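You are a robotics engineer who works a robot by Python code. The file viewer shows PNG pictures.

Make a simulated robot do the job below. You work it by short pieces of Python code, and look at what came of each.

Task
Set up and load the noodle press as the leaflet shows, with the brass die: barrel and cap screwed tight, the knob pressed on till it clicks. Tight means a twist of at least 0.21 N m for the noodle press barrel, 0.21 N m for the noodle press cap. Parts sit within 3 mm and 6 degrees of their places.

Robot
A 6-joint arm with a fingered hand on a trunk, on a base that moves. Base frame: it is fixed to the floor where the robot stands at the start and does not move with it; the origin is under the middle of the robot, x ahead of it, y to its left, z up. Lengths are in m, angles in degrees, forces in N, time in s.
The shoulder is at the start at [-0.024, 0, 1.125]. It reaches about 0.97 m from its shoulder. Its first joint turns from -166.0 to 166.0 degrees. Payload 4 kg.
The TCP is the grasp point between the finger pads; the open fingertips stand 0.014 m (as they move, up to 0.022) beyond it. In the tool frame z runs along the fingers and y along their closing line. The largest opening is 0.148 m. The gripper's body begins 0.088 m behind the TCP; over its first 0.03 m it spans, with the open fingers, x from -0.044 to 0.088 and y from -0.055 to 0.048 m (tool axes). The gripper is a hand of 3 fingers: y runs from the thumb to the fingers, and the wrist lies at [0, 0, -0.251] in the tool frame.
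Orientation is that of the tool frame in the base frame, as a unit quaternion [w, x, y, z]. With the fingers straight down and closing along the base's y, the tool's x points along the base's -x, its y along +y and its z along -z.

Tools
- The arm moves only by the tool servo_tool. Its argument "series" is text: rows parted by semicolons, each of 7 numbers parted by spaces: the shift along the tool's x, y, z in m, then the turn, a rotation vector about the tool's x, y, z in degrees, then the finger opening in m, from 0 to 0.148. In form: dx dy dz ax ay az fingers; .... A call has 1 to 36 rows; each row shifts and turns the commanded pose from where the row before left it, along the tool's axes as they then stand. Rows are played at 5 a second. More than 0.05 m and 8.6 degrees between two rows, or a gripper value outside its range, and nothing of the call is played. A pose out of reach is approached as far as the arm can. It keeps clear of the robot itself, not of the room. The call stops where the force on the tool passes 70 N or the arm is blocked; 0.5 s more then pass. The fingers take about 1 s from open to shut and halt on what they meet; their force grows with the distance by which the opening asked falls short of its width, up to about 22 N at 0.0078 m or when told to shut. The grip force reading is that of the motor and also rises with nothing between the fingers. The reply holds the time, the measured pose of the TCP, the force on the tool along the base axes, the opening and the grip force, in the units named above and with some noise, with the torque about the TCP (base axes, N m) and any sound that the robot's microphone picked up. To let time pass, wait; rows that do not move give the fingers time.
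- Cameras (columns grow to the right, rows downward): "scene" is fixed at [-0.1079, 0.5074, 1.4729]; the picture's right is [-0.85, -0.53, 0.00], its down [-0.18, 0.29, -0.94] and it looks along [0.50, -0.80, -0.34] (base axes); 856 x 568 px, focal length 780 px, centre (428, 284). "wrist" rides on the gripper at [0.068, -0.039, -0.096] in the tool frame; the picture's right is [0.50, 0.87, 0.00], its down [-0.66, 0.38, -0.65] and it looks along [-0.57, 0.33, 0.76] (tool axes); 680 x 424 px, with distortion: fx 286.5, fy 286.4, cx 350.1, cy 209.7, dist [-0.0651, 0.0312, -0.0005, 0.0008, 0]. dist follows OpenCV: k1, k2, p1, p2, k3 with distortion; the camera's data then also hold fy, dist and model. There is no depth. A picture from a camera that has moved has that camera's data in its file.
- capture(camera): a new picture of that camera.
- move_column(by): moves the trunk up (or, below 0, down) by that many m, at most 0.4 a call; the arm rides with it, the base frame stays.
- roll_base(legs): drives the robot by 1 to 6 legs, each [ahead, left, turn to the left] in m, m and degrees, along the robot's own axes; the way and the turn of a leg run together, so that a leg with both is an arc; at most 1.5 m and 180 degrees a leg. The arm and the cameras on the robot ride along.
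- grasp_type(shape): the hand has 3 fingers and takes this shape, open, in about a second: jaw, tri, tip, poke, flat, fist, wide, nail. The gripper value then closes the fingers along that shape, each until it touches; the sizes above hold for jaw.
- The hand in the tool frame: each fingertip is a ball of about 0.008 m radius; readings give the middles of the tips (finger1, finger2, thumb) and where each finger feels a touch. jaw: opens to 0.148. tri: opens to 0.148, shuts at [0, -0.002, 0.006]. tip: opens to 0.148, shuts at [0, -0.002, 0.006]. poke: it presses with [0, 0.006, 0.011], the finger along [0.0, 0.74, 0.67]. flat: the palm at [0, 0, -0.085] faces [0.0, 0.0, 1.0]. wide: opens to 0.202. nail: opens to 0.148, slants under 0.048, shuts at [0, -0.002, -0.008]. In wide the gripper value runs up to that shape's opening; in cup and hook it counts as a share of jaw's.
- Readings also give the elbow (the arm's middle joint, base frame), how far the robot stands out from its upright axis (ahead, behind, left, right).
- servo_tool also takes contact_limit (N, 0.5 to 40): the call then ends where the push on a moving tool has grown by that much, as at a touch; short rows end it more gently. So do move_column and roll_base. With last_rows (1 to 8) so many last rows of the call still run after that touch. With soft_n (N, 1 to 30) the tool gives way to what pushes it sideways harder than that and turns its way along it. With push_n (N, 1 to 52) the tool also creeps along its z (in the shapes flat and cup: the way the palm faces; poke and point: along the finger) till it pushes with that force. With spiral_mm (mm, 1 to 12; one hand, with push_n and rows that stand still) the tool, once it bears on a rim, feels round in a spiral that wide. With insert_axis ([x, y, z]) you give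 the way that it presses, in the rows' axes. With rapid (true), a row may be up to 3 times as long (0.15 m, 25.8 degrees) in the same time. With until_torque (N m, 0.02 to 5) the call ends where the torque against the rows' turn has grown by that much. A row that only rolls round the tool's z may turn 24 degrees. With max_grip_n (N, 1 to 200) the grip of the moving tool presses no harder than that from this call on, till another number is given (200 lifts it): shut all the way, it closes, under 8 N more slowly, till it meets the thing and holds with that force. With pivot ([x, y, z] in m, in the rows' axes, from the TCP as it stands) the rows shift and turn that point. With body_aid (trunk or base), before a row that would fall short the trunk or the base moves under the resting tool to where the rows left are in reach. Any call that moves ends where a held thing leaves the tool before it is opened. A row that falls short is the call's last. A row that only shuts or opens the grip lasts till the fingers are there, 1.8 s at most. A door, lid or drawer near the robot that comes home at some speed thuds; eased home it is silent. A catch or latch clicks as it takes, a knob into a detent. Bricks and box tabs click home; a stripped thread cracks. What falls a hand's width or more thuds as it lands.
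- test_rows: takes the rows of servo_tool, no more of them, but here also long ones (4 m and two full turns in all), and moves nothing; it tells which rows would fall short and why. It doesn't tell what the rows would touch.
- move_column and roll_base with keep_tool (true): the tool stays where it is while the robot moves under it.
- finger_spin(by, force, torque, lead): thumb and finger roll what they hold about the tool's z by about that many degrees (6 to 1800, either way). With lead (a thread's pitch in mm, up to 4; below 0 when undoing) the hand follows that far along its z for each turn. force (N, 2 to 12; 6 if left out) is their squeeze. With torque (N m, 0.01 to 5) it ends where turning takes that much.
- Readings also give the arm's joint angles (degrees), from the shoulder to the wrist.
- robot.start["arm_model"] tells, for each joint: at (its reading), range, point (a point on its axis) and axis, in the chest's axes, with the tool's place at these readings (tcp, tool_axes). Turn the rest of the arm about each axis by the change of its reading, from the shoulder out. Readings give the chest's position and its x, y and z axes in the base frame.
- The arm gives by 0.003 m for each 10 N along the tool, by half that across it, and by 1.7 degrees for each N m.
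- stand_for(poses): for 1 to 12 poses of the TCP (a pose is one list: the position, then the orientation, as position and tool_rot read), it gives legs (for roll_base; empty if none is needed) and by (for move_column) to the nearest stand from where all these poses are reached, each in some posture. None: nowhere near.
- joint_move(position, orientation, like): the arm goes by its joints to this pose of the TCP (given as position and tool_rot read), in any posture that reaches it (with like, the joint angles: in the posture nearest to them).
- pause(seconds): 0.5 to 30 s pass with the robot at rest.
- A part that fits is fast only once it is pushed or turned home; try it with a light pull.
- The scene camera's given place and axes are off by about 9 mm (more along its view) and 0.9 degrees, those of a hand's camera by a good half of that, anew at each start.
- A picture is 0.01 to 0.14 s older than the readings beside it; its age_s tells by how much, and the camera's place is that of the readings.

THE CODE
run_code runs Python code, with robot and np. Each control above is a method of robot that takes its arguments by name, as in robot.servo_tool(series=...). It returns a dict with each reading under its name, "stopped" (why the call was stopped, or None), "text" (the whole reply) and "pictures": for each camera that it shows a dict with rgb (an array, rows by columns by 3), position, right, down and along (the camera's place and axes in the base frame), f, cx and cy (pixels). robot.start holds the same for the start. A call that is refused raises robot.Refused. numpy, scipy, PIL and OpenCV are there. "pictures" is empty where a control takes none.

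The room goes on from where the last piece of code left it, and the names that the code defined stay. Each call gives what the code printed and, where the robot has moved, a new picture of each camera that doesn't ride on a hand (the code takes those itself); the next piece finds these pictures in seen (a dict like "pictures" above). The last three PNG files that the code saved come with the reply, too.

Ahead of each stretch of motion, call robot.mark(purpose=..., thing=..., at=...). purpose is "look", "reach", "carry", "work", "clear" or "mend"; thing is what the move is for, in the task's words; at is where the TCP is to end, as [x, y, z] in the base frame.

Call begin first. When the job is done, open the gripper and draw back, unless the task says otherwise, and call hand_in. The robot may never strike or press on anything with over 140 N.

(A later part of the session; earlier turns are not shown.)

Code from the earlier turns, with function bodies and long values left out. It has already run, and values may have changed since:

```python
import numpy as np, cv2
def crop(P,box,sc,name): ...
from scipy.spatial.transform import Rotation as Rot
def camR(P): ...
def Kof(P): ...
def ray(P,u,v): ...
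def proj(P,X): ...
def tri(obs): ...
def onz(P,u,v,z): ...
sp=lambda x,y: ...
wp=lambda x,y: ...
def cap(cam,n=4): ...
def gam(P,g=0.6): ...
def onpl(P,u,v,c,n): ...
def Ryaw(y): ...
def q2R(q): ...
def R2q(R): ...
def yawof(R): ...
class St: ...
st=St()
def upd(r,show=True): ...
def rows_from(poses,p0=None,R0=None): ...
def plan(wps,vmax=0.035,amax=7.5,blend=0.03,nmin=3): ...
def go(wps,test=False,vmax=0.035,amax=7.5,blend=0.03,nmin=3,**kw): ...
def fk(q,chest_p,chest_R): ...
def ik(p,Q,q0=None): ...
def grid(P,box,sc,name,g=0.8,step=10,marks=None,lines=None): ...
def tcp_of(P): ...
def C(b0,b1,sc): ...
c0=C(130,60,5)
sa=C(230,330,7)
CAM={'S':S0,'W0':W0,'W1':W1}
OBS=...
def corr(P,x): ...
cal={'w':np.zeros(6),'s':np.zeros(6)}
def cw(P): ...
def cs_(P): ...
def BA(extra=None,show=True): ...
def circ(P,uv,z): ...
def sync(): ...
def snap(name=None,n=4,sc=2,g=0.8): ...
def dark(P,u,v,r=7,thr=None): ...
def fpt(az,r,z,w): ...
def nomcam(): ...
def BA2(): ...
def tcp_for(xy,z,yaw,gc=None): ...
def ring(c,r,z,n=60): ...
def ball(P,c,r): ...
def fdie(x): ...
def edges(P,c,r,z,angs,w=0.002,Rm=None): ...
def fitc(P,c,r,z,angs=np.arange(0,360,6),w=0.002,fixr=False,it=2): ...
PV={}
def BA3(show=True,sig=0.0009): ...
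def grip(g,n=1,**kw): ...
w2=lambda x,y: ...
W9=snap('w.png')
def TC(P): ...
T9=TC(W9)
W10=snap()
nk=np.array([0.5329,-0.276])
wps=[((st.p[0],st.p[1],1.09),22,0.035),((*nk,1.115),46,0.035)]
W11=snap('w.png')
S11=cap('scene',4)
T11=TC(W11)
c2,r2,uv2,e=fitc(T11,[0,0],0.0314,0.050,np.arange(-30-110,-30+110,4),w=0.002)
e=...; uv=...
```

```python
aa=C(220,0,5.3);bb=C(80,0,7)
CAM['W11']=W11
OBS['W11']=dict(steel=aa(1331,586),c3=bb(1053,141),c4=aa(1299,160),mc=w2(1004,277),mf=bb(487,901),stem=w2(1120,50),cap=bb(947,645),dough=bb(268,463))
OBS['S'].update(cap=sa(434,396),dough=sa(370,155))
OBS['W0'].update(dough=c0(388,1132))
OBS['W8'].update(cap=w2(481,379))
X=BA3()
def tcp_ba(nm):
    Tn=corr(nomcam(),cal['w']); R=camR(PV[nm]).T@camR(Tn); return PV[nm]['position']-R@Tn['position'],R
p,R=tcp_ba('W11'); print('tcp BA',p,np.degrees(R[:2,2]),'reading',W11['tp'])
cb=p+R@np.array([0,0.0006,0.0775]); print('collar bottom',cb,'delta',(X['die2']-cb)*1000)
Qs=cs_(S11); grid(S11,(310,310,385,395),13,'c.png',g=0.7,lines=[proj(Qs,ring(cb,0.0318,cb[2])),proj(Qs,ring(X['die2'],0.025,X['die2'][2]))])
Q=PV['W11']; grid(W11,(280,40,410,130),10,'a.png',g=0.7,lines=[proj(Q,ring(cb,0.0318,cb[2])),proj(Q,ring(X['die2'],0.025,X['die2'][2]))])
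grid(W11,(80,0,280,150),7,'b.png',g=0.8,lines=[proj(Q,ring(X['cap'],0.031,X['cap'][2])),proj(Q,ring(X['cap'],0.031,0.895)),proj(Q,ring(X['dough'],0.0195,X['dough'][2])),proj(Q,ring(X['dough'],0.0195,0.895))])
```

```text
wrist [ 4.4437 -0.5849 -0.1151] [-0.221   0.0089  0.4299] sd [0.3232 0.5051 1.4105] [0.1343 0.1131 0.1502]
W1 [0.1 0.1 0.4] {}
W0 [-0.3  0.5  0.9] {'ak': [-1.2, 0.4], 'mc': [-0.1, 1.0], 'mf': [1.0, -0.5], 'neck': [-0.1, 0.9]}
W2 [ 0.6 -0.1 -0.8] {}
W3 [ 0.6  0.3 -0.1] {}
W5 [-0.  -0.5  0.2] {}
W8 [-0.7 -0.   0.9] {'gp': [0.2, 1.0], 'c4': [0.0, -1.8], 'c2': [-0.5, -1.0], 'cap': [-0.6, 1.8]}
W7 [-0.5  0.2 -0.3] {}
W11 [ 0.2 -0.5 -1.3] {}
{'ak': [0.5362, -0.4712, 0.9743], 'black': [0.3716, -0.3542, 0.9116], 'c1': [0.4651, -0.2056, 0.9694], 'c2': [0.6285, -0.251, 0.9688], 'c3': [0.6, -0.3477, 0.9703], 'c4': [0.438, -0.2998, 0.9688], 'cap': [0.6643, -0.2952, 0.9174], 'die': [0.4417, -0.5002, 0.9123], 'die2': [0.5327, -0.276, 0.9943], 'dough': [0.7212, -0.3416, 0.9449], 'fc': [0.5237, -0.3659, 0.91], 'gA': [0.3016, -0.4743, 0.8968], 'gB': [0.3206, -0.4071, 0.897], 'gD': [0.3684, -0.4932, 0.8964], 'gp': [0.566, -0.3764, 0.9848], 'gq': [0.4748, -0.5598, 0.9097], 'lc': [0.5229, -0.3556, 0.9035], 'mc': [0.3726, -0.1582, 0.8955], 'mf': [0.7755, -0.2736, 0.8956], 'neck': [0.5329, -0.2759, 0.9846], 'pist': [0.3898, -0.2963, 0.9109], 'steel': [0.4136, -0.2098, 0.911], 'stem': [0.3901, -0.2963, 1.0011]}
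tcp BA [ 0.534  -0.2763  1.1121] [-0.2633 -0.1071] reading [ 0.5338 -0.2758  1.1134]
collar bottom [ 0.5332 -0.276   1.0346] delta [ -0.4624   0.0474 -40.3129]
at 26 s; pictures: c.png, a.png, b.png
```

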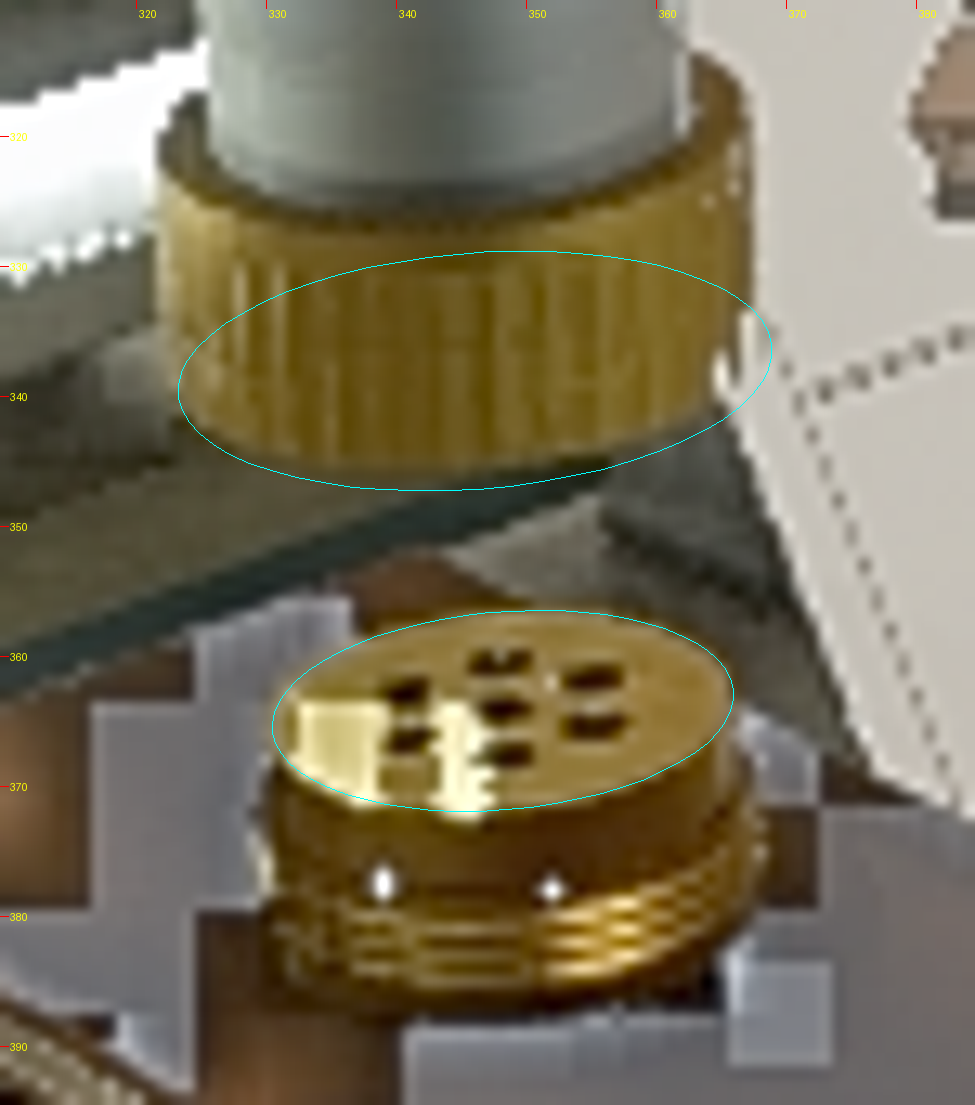

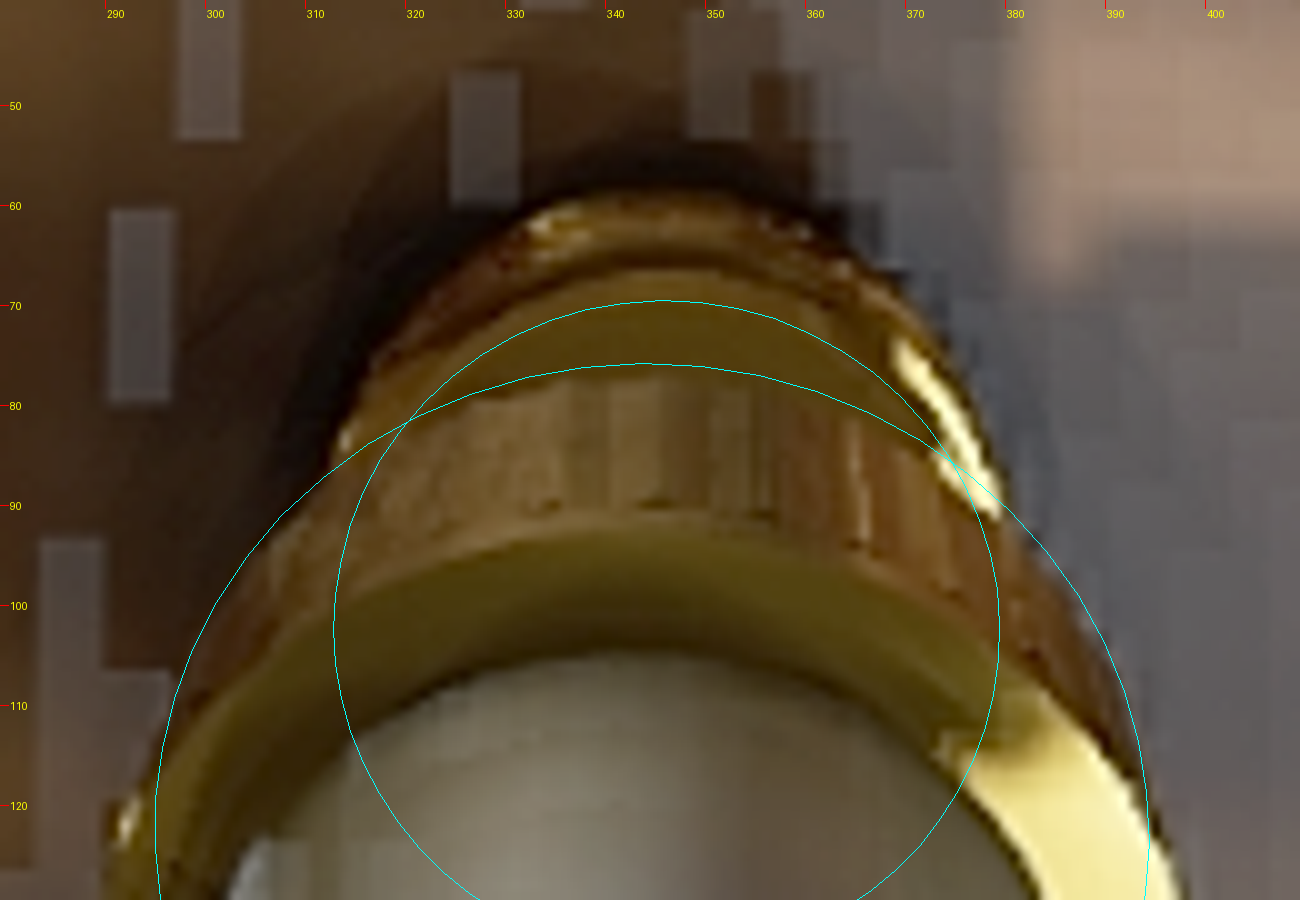

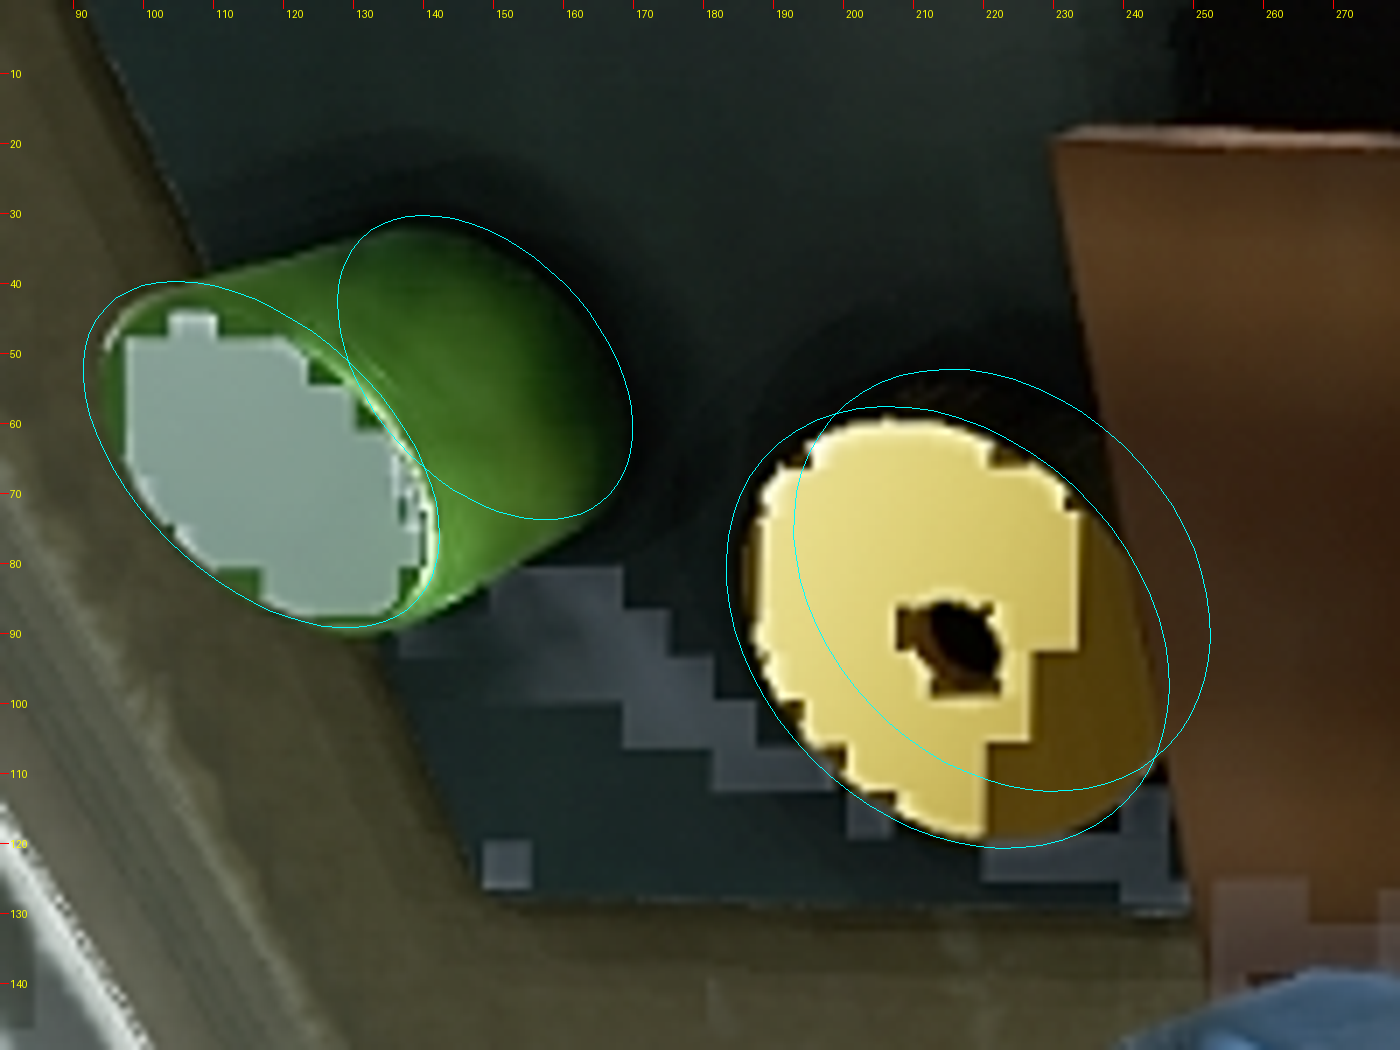

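```python
p=st.p+[-0.001,-0.0002,0]
r=go([((p[0],p[1],1.078),46,0.035)],vmax=0.02)
r=go([((st.p[0],st.p[1],1.044),46,0.035)],vmax=0.004,contact_limit=4) if False else upd(robot.servo_tool(series=';'.join(['0 0 0.004 0 0 0 0.035']*8),contact_limit=4))
W12=snap('w.png'); S12=cap('scene',4)
crop(gam(S12),(290,260,420,420),6,'s.png')
```

```text
time: 26.6 | position: [0.5337, -0.2749, 1.079] | contact_force: [0.3, -0.2, -3.0] | torque: [0.0, 0.02, -0.02] | width: 0.0466 | gripper_force: 16.0 | fingertips: [[0.0259, 0.0149, 0.0051], [-0.0258, 0.0154, 0.0048], [-0.0002, -0.0298, 0.0049]] | touch: [[0.023, 0.0111, 0.005], [-0.022, 0.011, 0.0051], [0.0012, -0.0249, 0.0049]] | joint angles: [27.7, 34.7, 0.0, 63.2, 4.0, 75.3, -164.7] | joints allow a turn about the tool's z of: [330.0, 0.0] | robot x, y, heading: [0.0008, 0.0043, 0.1] | chest position: [-0.054, -0.001, 1.1299]
   yaw 46.16 tilt [0.2264 0.3456] stopped: None
time: 28.4 | position: [0.5321, -0.2723, 1.0628] | contact_force: [0.0, -0.3, -1.9] | torque: [-0.03, -0.01, 0.01] | width: 0.0465 | gripper_force: 15.8 | fingertips: [[0.0259, 0.0149, 0.0051], [-0.0258, 0.0154, 0.0048], [-0.0002, -0.0298, 0.0049]] | touch: [[0.0233, 0.0119, 0.0051], [-0.0214, 0.0119, 0.0044], [0.0004, -0.0249, 0.0049]] | joint angles: [27.6, 35.1, 0.0, 65.4, 4.0, 72.7, -164.7] | joints allow a turn about the tool's z of: [330.0, 0.0] | robot x, y, heading: [0.0008, 0.0043, 0.1] | chest position: [-0.0542, -0.0008, 1.1299] | stopped in row 6: the force on the tool changed by as much as was asked; the commanded pose now lies on the row's line, as far along as the tool got
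   yaw 46.26 tilt [0.316 0.135] stopped: stopped in row 6: the force on the tool changed by as much as was asked; the commanded pose now lies on the row's line, as far along as the tool got
tcp [ 0.5317 -0.2743  1.0613] yaw 46.07 [0.2569 0.1356]
at 28 s; pictures: scene, w.png, s.png
```

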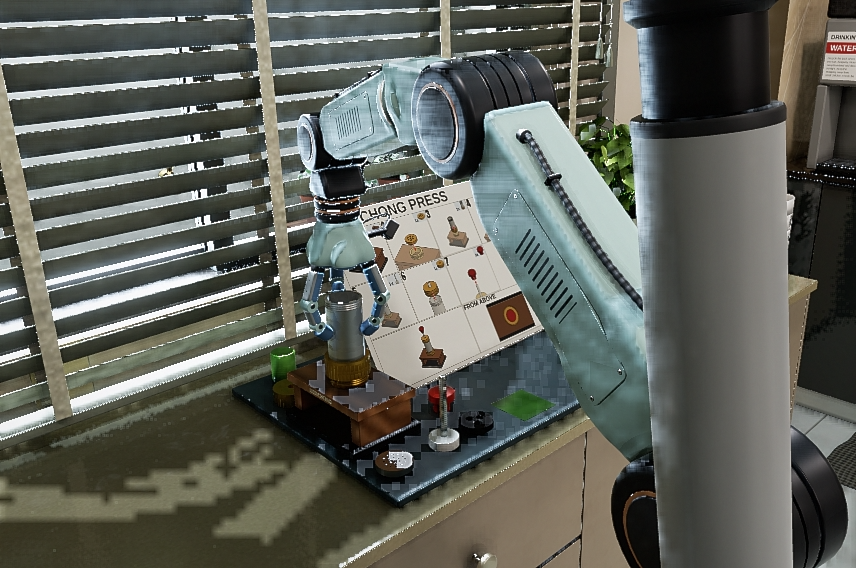

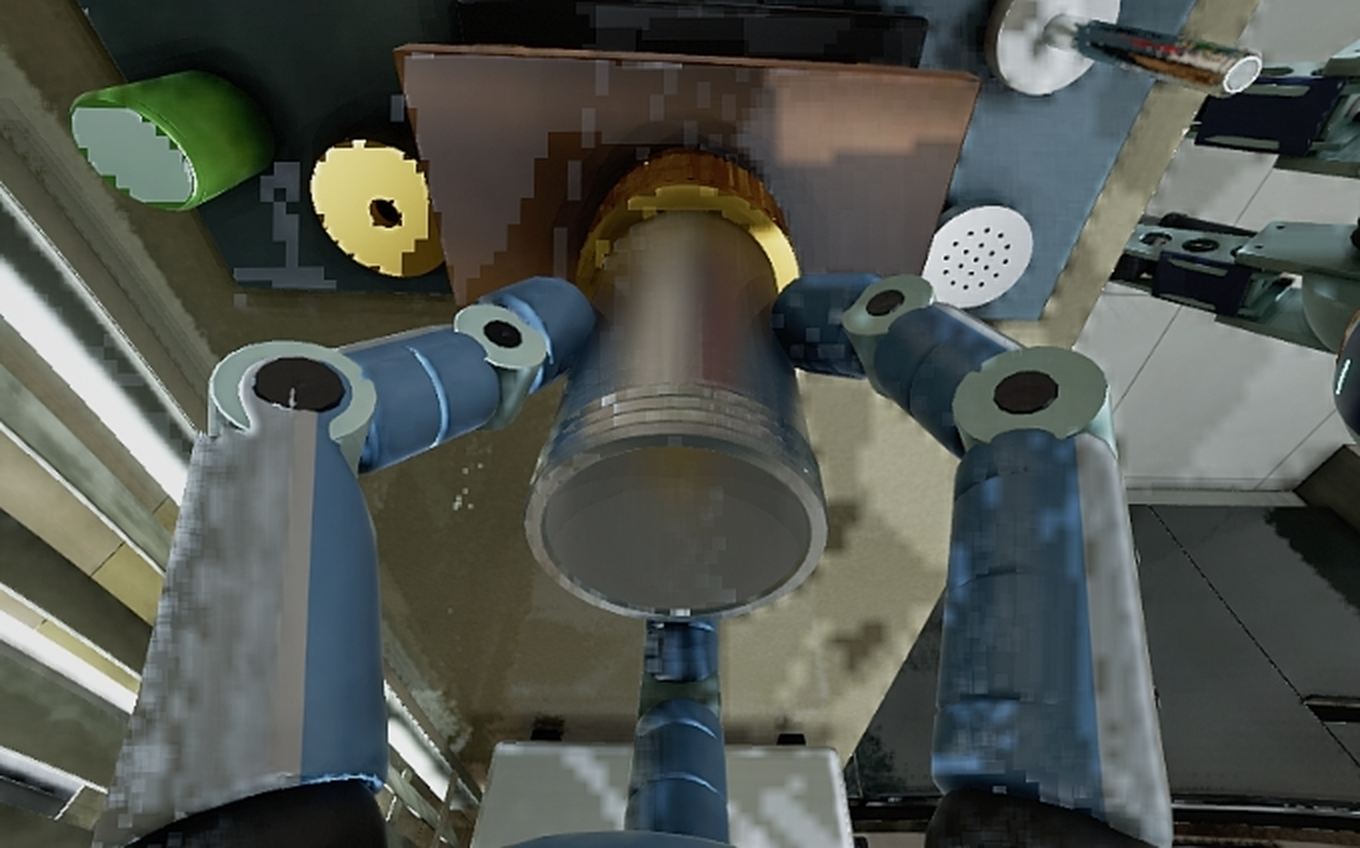

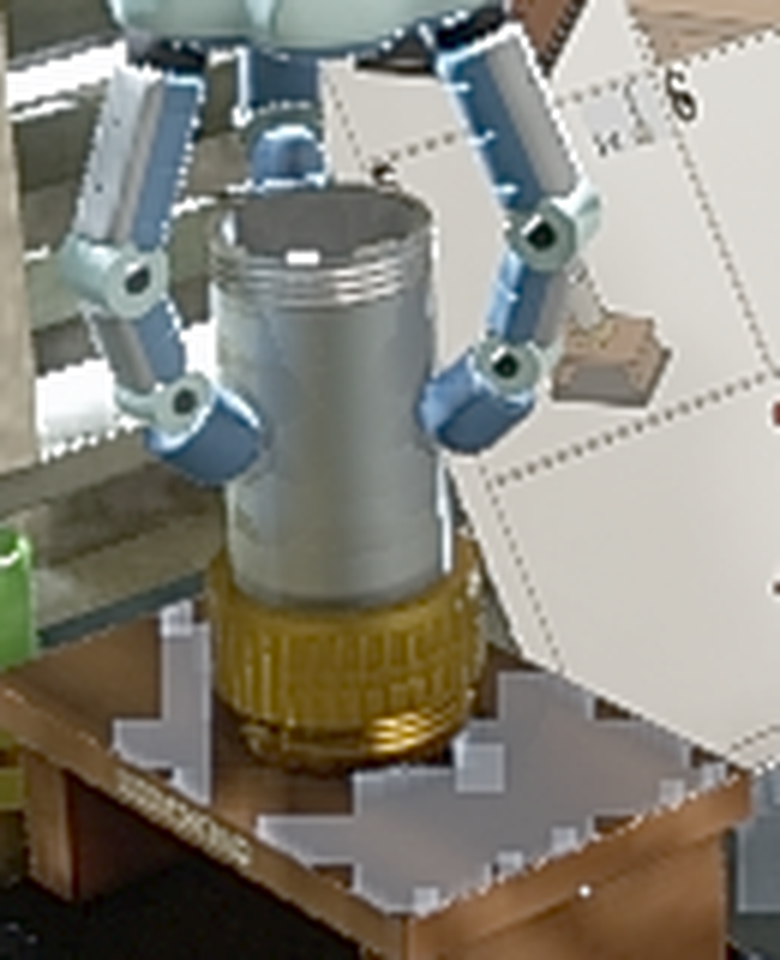

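```python
grid(W12,(180,0,300,80),9,'a.png',g=0.7); grid(W12,(430,10,550,170),6,'b.png',g=0.8)
Qs=cs_(S12); grid(S12,(315,345,385,395),18,'c.png',g=0.7,lines=[proj(Qs,ring(X['die2'],0.0316,0.9855))])
```

```text
at 28 s; pictures: a.png, b.png, c.png
```

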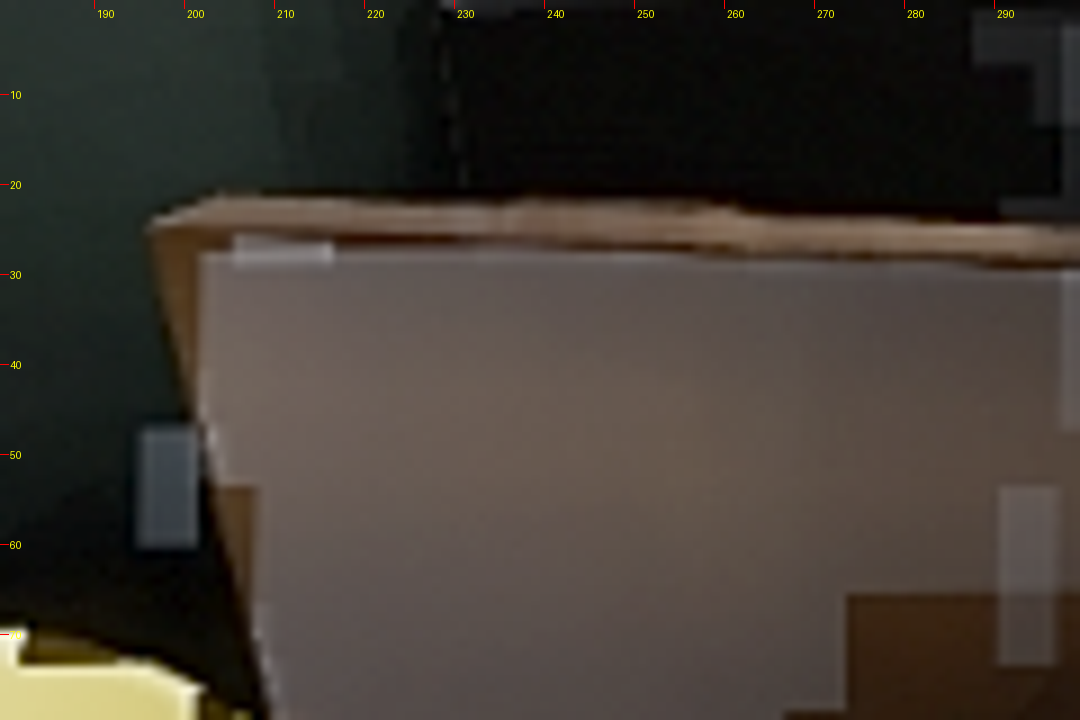

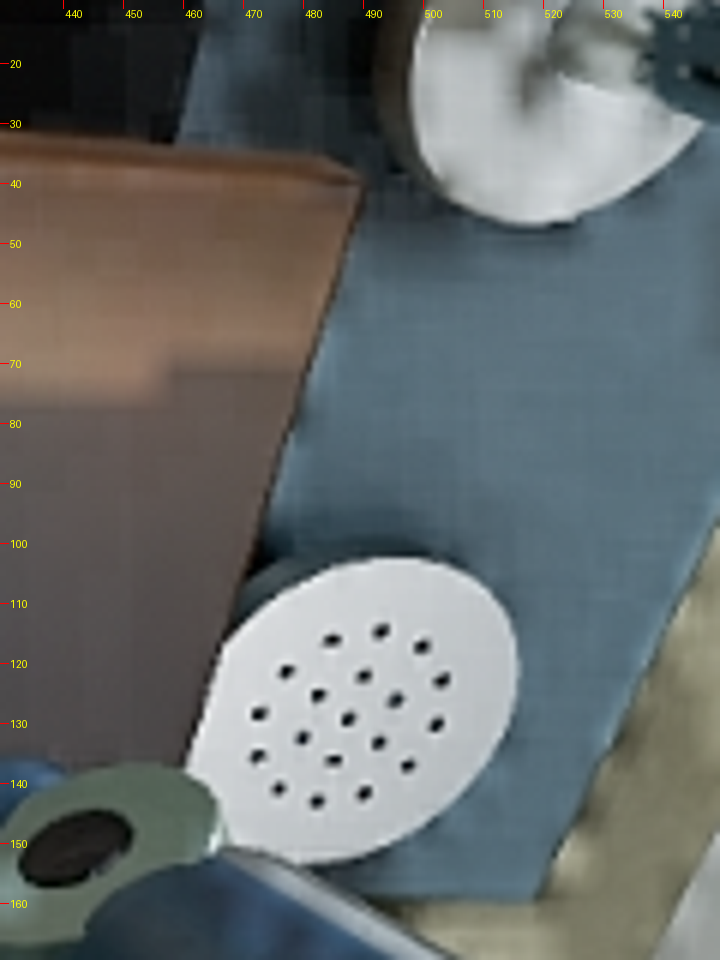

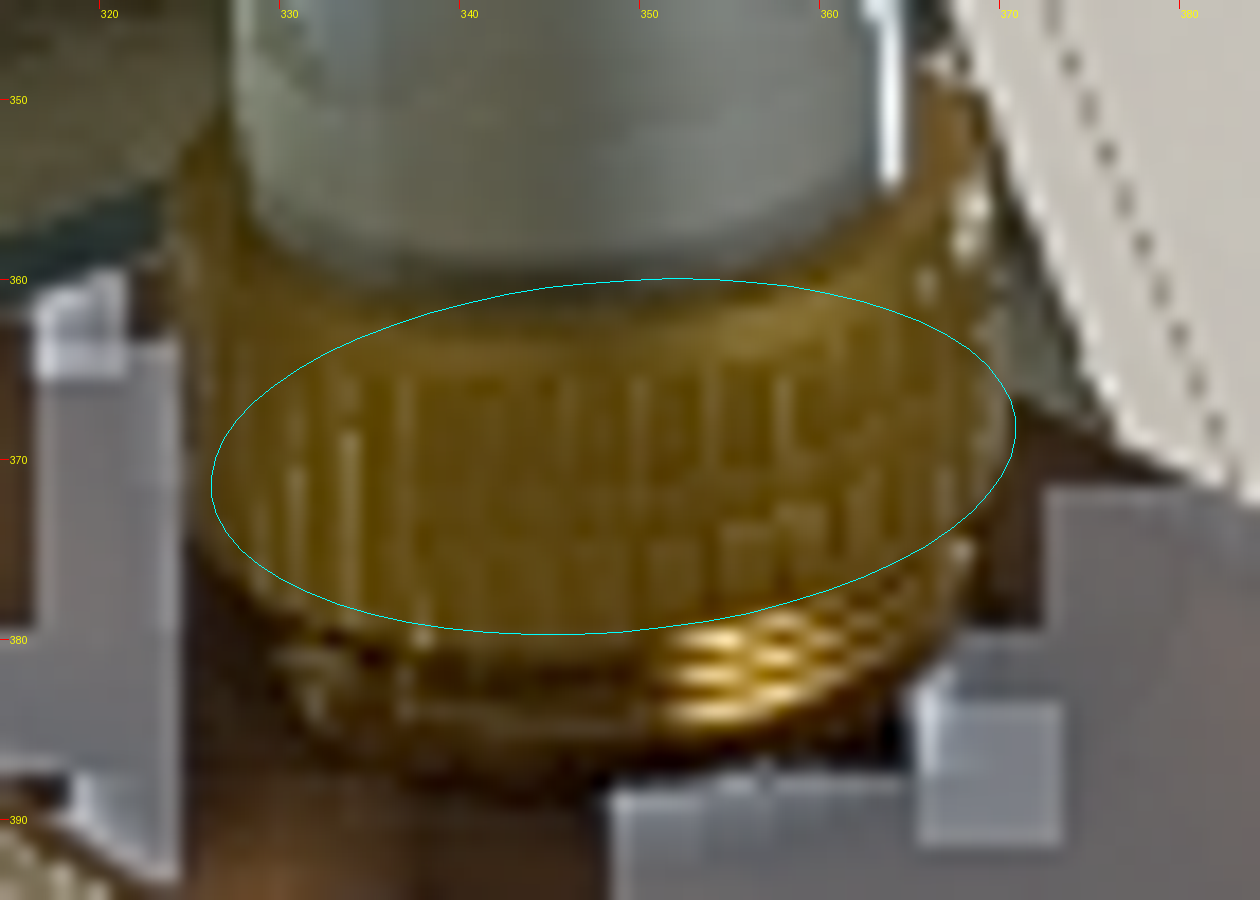

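```python
CAM['W12']=W12; a_=C(180,0,9); b_=C(430,10,6)
OBS['W12']=dict(c3=a_(146,229),c4=b_(364,182),steel=b_(349,719),mc=b_(537,899),stem=w2(1243,75),cap=w2(385,213))
OBS['W8'].pop('cap'); OBS['W8'].pop('c4')
X=BA3(False)
for nm in ('W11','W12'):
    p,R=tcp_ba(nm); Tn=TC(CAM[nm])
    c2,r2,uv2,e=fitc(Tn,[0,0],0.0314,0.050,np.arange(-30-80,-30+80,3),w=0.0012,fixr=True)
    c,r_,uv,e=fitc(Tn,[0,0],0.0253,-0.0358,np.r_[np.arange(60,240,4)],w=0.001,fixr=True)
    cb=p+R@np.r_[c2+(c2-c)*0.3,0.076]; print(nm,'tcp',p,np.degrees(R[:2,2]),c2,c,'collar bottom',cb,'delta',(X['die2']-cb)*1000)
```

```text
wrist [ 4.495  -0.5376  0.0022] [-0.2449  0.044   0.478 ] sd [0.327  0.5009 1.3562] [0.1286 0.1122 0.147 ]
W1 [0.1 0.1 0.4] {'stem': [0.3, 0.9]}
W0 [-0.3  0.5  0.9] {'ak': [-1.2, 0.4], 'mc': [-0.2, 1.0], 'mf': [1.0, -0.5], 'neck': [-0.1, 0.9]}
W2 [ 0.5 -0.1 -0.8] {}
W3 [0.6 0.2 0. ] {}
W5 [-0.  -0.6  0.1] {}
W8 [-0.7  0.2  0.9] {'gp': [-0.0, 1.0], 'c2': [-0.5, -0.9]}
W7 [-0.5  0.1 -0.3] {}
W11 [ 0.1 -0.6 -1.1] {}
W12 [-0.   0.2 -0.1] {}
W11 tcp [ 0.5338 -0.2764  1.1122] [-0.2695 -0.1214] [-0.0001  0.0005] [0.0001 0.0004] collar bottom [ 0.5332 -0.2761  1.0362] delta [ -0.5068   0.0518 -41.9282]
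W12 tcp [ 0.5317 -0.2741  1.0613] [0.2888 0.1884] [0.0001 0.0002] [-0.0001  0.0005] collar bottom [ 0.5319 -0.2738  0.9853] delta [ 0.8148 -2.25    9.0078]
at 28 s; pictures: none, as the robot has not moved
```

```python
def rel(dp,n=2,level=False,dyaw=0,g=None,**kw):
    g=st.g if g is None else g; y=yawof(st.R)+dyaw
    Rt=Ryaw(y) if level else Rot.from_euler('z',dyaw,degrees=True).as_matrix()@st.R
    w=Rot.from_matrix(Rt@st.R.T).as_rotvec()
    return [(st.p+np.array(dp)*i/n,Rot.from_rotvec(w*i/n).as_matrix()@st.R,g) for i in range(1,n+1)]
P=rel([0.0011,-0.002,0.0003],2,level=True)
P+=[(P[-1][0]+[0,0,-0.0025*i],P[-1][1],st.g) for i in range(1,7)]
r=upd(robot.servo_tool(series=rows_from(P),contact_limit=5))
W13=snap('w.png'); S13=cap('scene',4)
Qs=cs_(S13); grid(S13,(315,345,385,395),18,'c.png',g=0.7,lines=[proj(Qs,ring(X['die2'],0.0316,st.p[2]-0.076))])
```

```text
time: 30.2 | position: [0.5335, -0.2759, 1.0579] | contact_force: [0.5, 0.1, -1.8] | torque: [-0.05, -0.01, -0.01] | width: 0.047 | gripper_force: 15.8 | fingertips: [[0.0268, 0.0156, 0.0049], [-0.0258, 0.0154, 0.0048], [-0.0002, -0.0298, 0.0049]] | touch: [[0.0226, 0.0117, 0.0046], [-0.0212, 0.012, 0.0052], [0.0002, -0.0244, 0.0051]] | joint angles: [27.5, 35.8, 0.0, 64.8, 3.5, 72.8, -164.5] | joints allow a turn about the tool's z of: [330.0, 0.0] | robot x, y, heading: [0.0008, 0.0043, 0.1] | chest position: [-0.0542, -0.0007, 1.1299] | stopped in row 7: the force on the tool changed by as much as was asked; the commanded pose now lies on the row's line, as far along as the tool got
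   yaw 46.05 tilt [-0.1662 -0.1952] stopped: stopped in row 7: the force on the tool changed by as much as was asked; the commanded pose now lies on the row's line, as far along as the tool got
tcp [ 0.5323 -0.2765  1.0578] yaw 46.06 [-0.2286 -0.129 ]
at 30 s; pictures: scene, w.png, c.png
```

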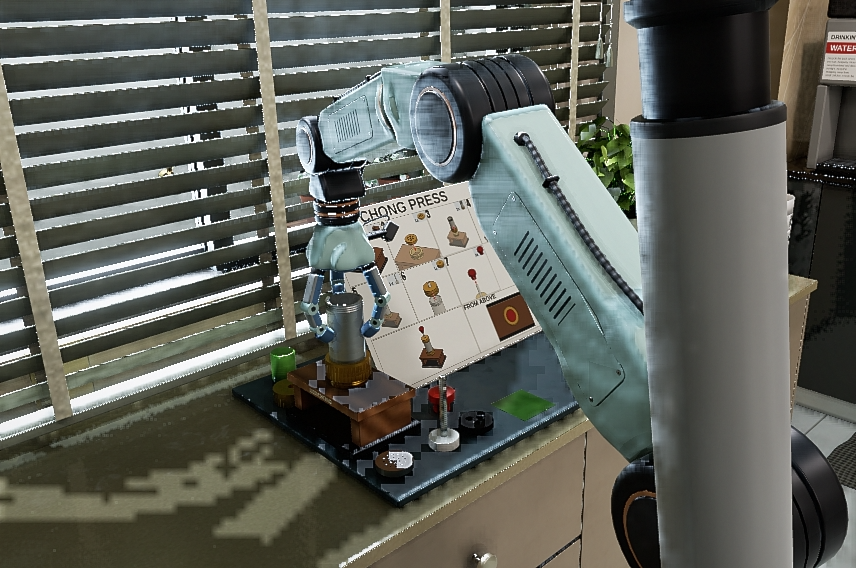

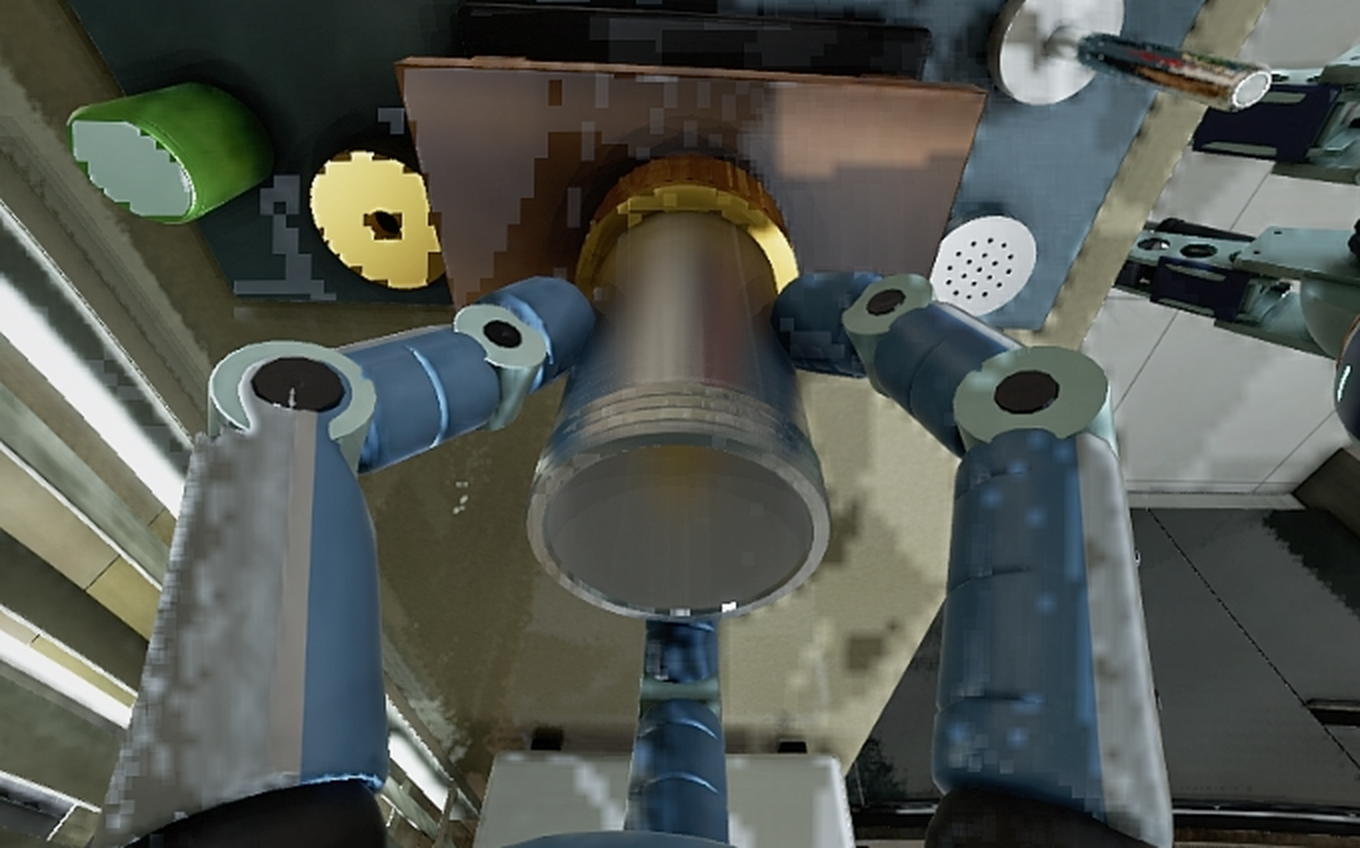

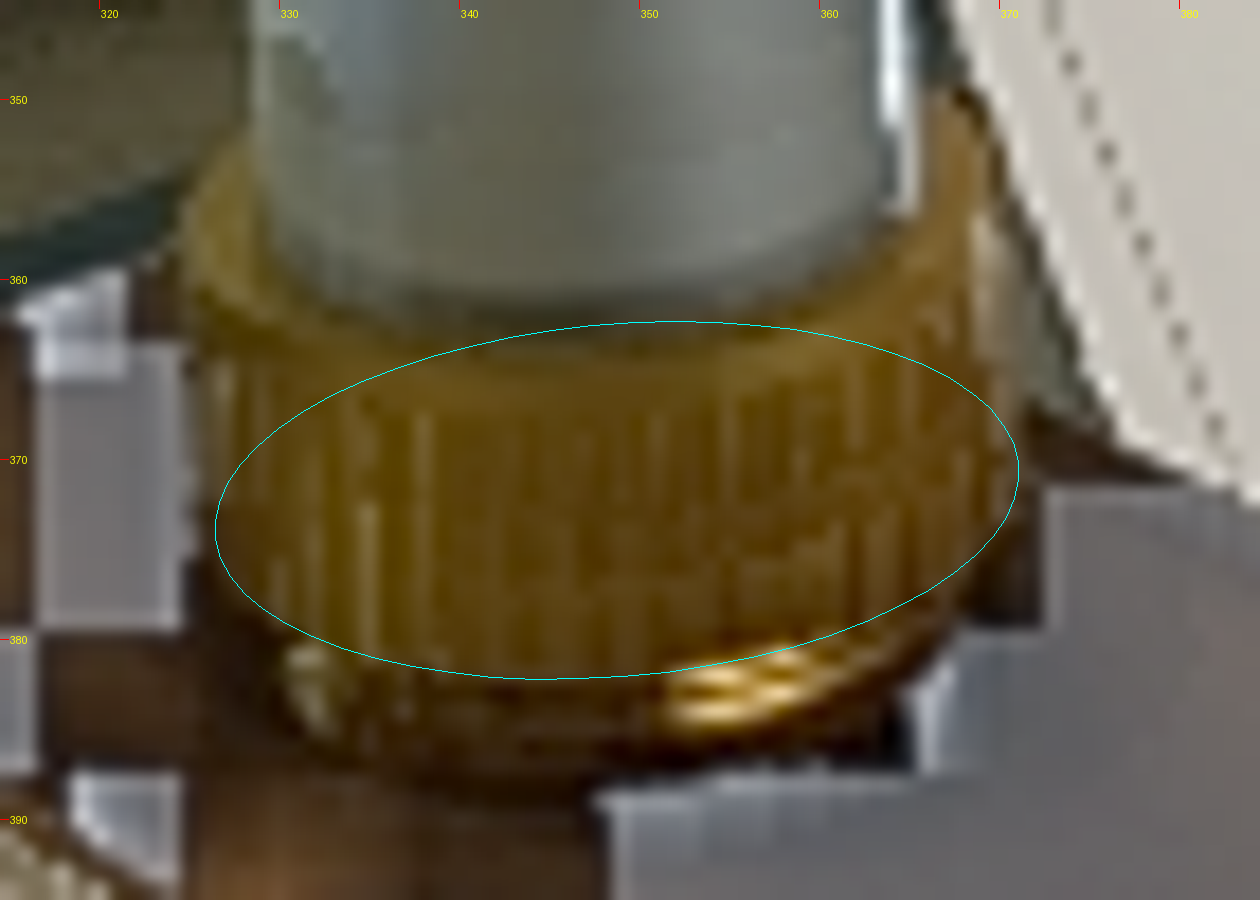

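```python
robot.mark(purpose='work',thing='noodle press barrel',at=[0.533,-0.276,1.052])
def turn(steps,**kw):
    q0=st.r['joint angles'][6]
    r=upd(robot.servo_tool(series=';'.join('0 0 0 0 0 %.2f %.4f'%(a,st.g) for a in steps),**kw))
    dq=r['joint angles'][6]-q0; st.yaw-=dq; print('turned',dq); return r
r=turn([6,10]+[12]*15,push_n=5,until_torque=0.12)
W14=snap('w.png'); S14=cap('scene',4)
Qs=cs_(S14); grid(S14,(315,345,385,395),18,'c.png',g=0.7,lines=[proj(Qs,ring(X['die2'],0.0316,0.9818))])
```

```text
time: 34.1 | position: [0.5332, -0.2761, 1.0566] | contact_force: [-1.9, -0.7, 0.6] | torque: [0.02, 0.0, 0.06] | width: 0.0465 | gripper_force: 16.3 | fingertips: [[0.0268, 0.0156, 0.0049], [-0.0252, 0.0141, 0.0057], [-0.0004, -0.0302, 0.0061]] | touch: [[0.0231, 0.011, 0.0051], [-0.0223, 0.0108, 0.0054], [0.0008, -0.0256, 0.0044]] | joint angles: [27.6, 36.2, 0.0, 64.4, 3.6, 73.2, 31.5] | joints allow a turn about the tool's z of: [140.0, -200.0] | robot x, y, heading: [0.0008, 0.0043, 0.1] | chest position: [-0.0545, -0.001, 1.1299]
   yaw -149.98 tilt [-0.421  0.243] stopped: None
turned 196.0
tcp [ 0.5324 -0.2779  1.0568] yaw -149.95 [-0.4125  0.1644]
at 34 s; pictures: scene, w.png, c.png
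```

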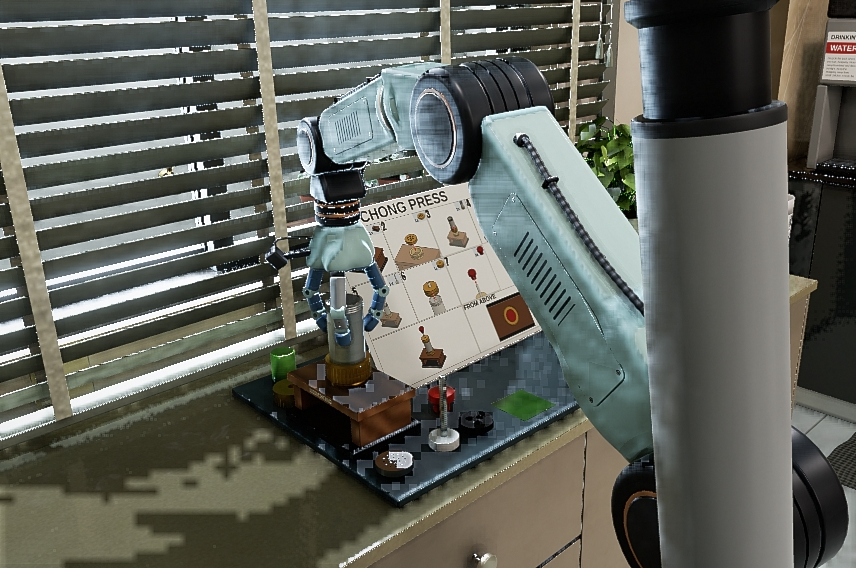

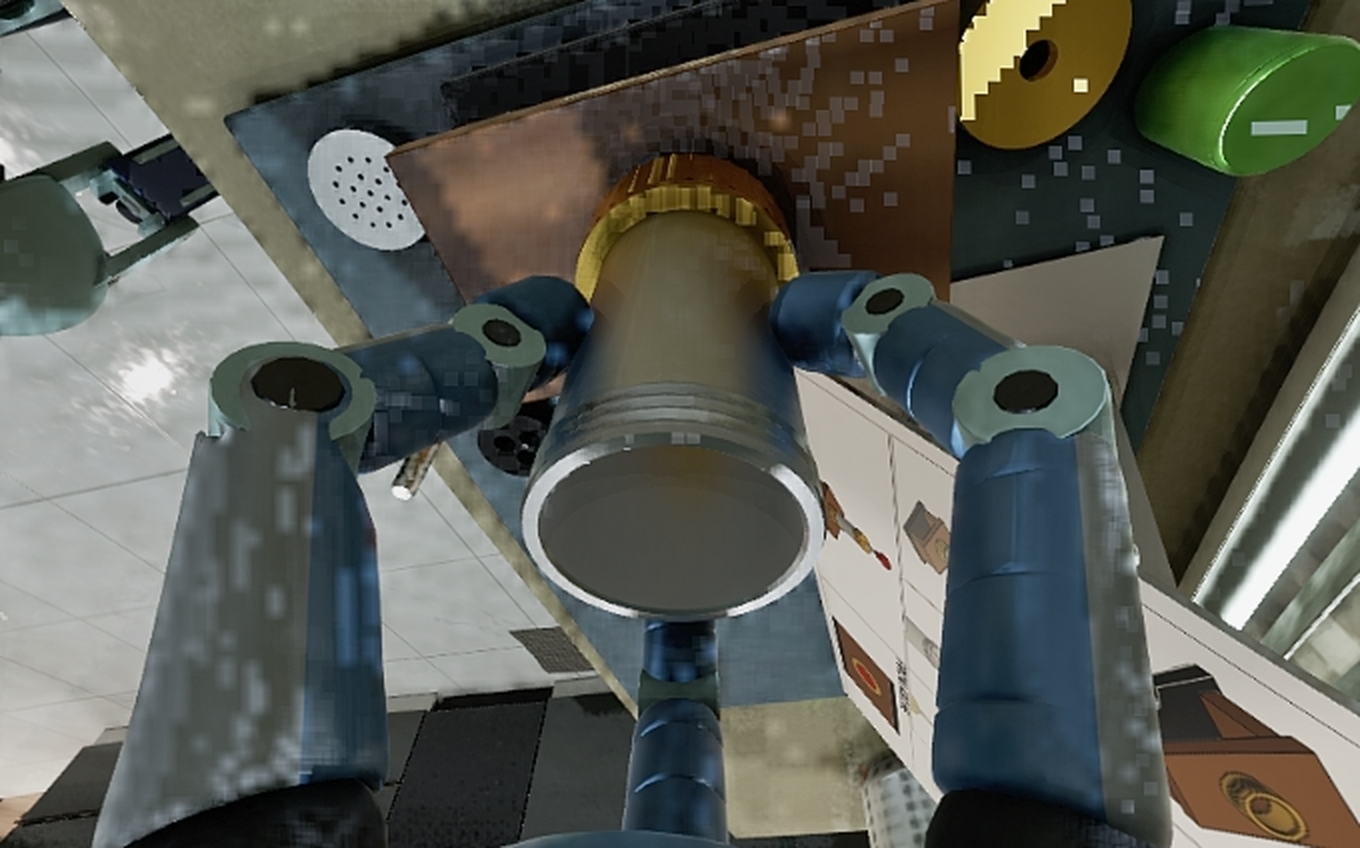

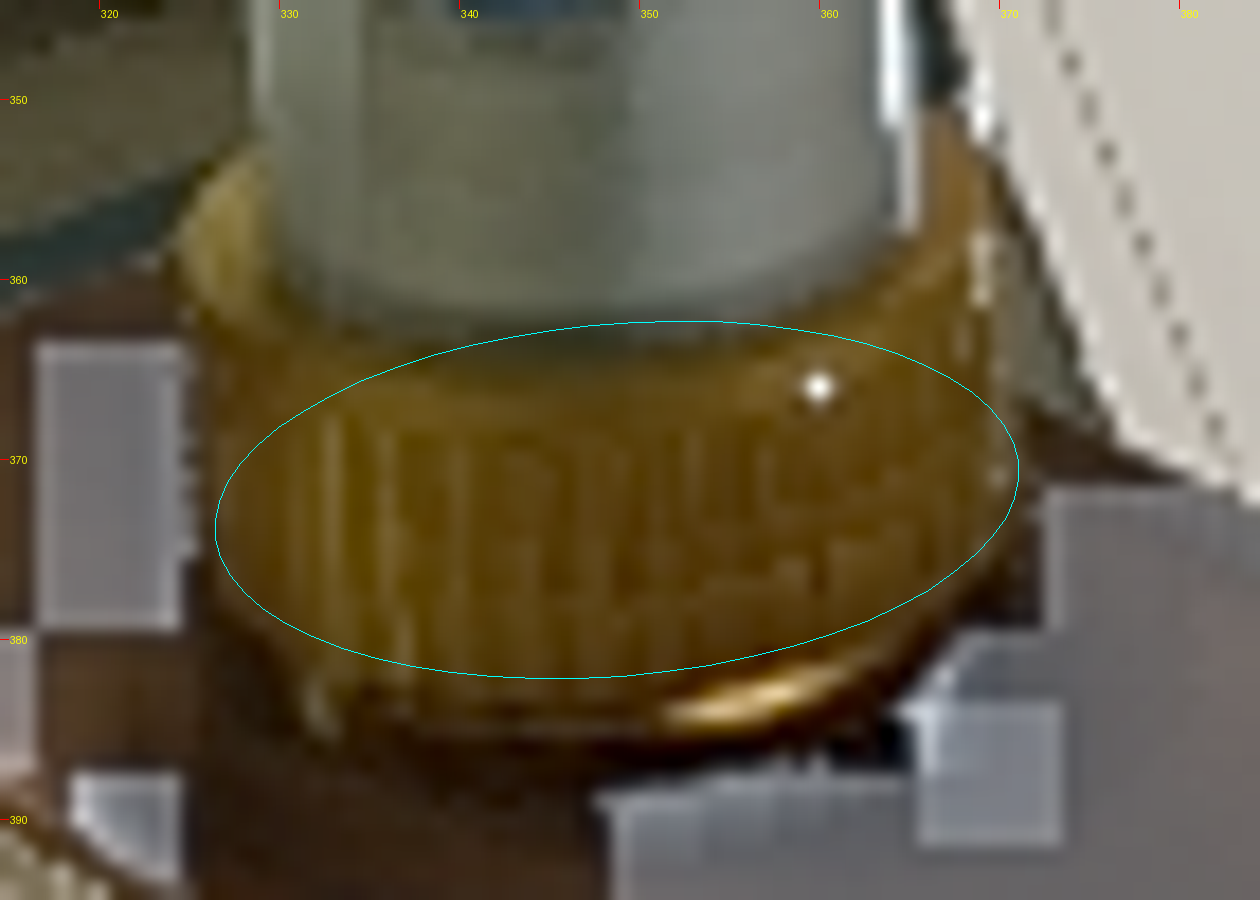

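```python
r=turn([6]+[8]*15+[6],push_n=7,until_torque=0.12)
W15=snap('w.png'); S15=cap('scene',4)
Qs=cs_(S15); grid(S15,(315,345,385,395),18,'c.png',g=0.7,lines=[proj(Qs,ring(X['die2'],0.0316,0.9818))])
```

```text
time: 37.9 | position: [0.532, -0.2752, 1.0545] | contact_force: [-0.5, 1.8, 2.3] | torque: [0.01, -0.05, 0.01] | width: 0.0463 | gripper_force: 15.6 | fingertips: [[0.0268, 0.0156, 0.0049], [-0.0252, 0.0141, 0.0057], [-0.0004, -0.0302, 0.0061]] | touch: [[0.0238, 0.0122, 0.0043], [-0.0221, 0.012, 0.0045], [0.0003, -0.0247, 0.0053]] | joint angles: [27.6, 35.8, 0.0, 65.4, 3.7, 72.1, 163.3] | joints allow a turn about the tool's z of: [10.0, -330.0] | robot x, y, heading: [0.0008, 0.0043, 0.1] | chest position: [-0.0547, -0.0004, 1.1299]
   yaw 78.30 tilt [ 0.0724 -0.0889] stopped: None
turned 131.8
tcp [ 0.5321 -0.2765  1.0536] yaw 78.38 [ 0.1235 -0.1548]
at 38 s; pictures: scene, w.png, c.png
```

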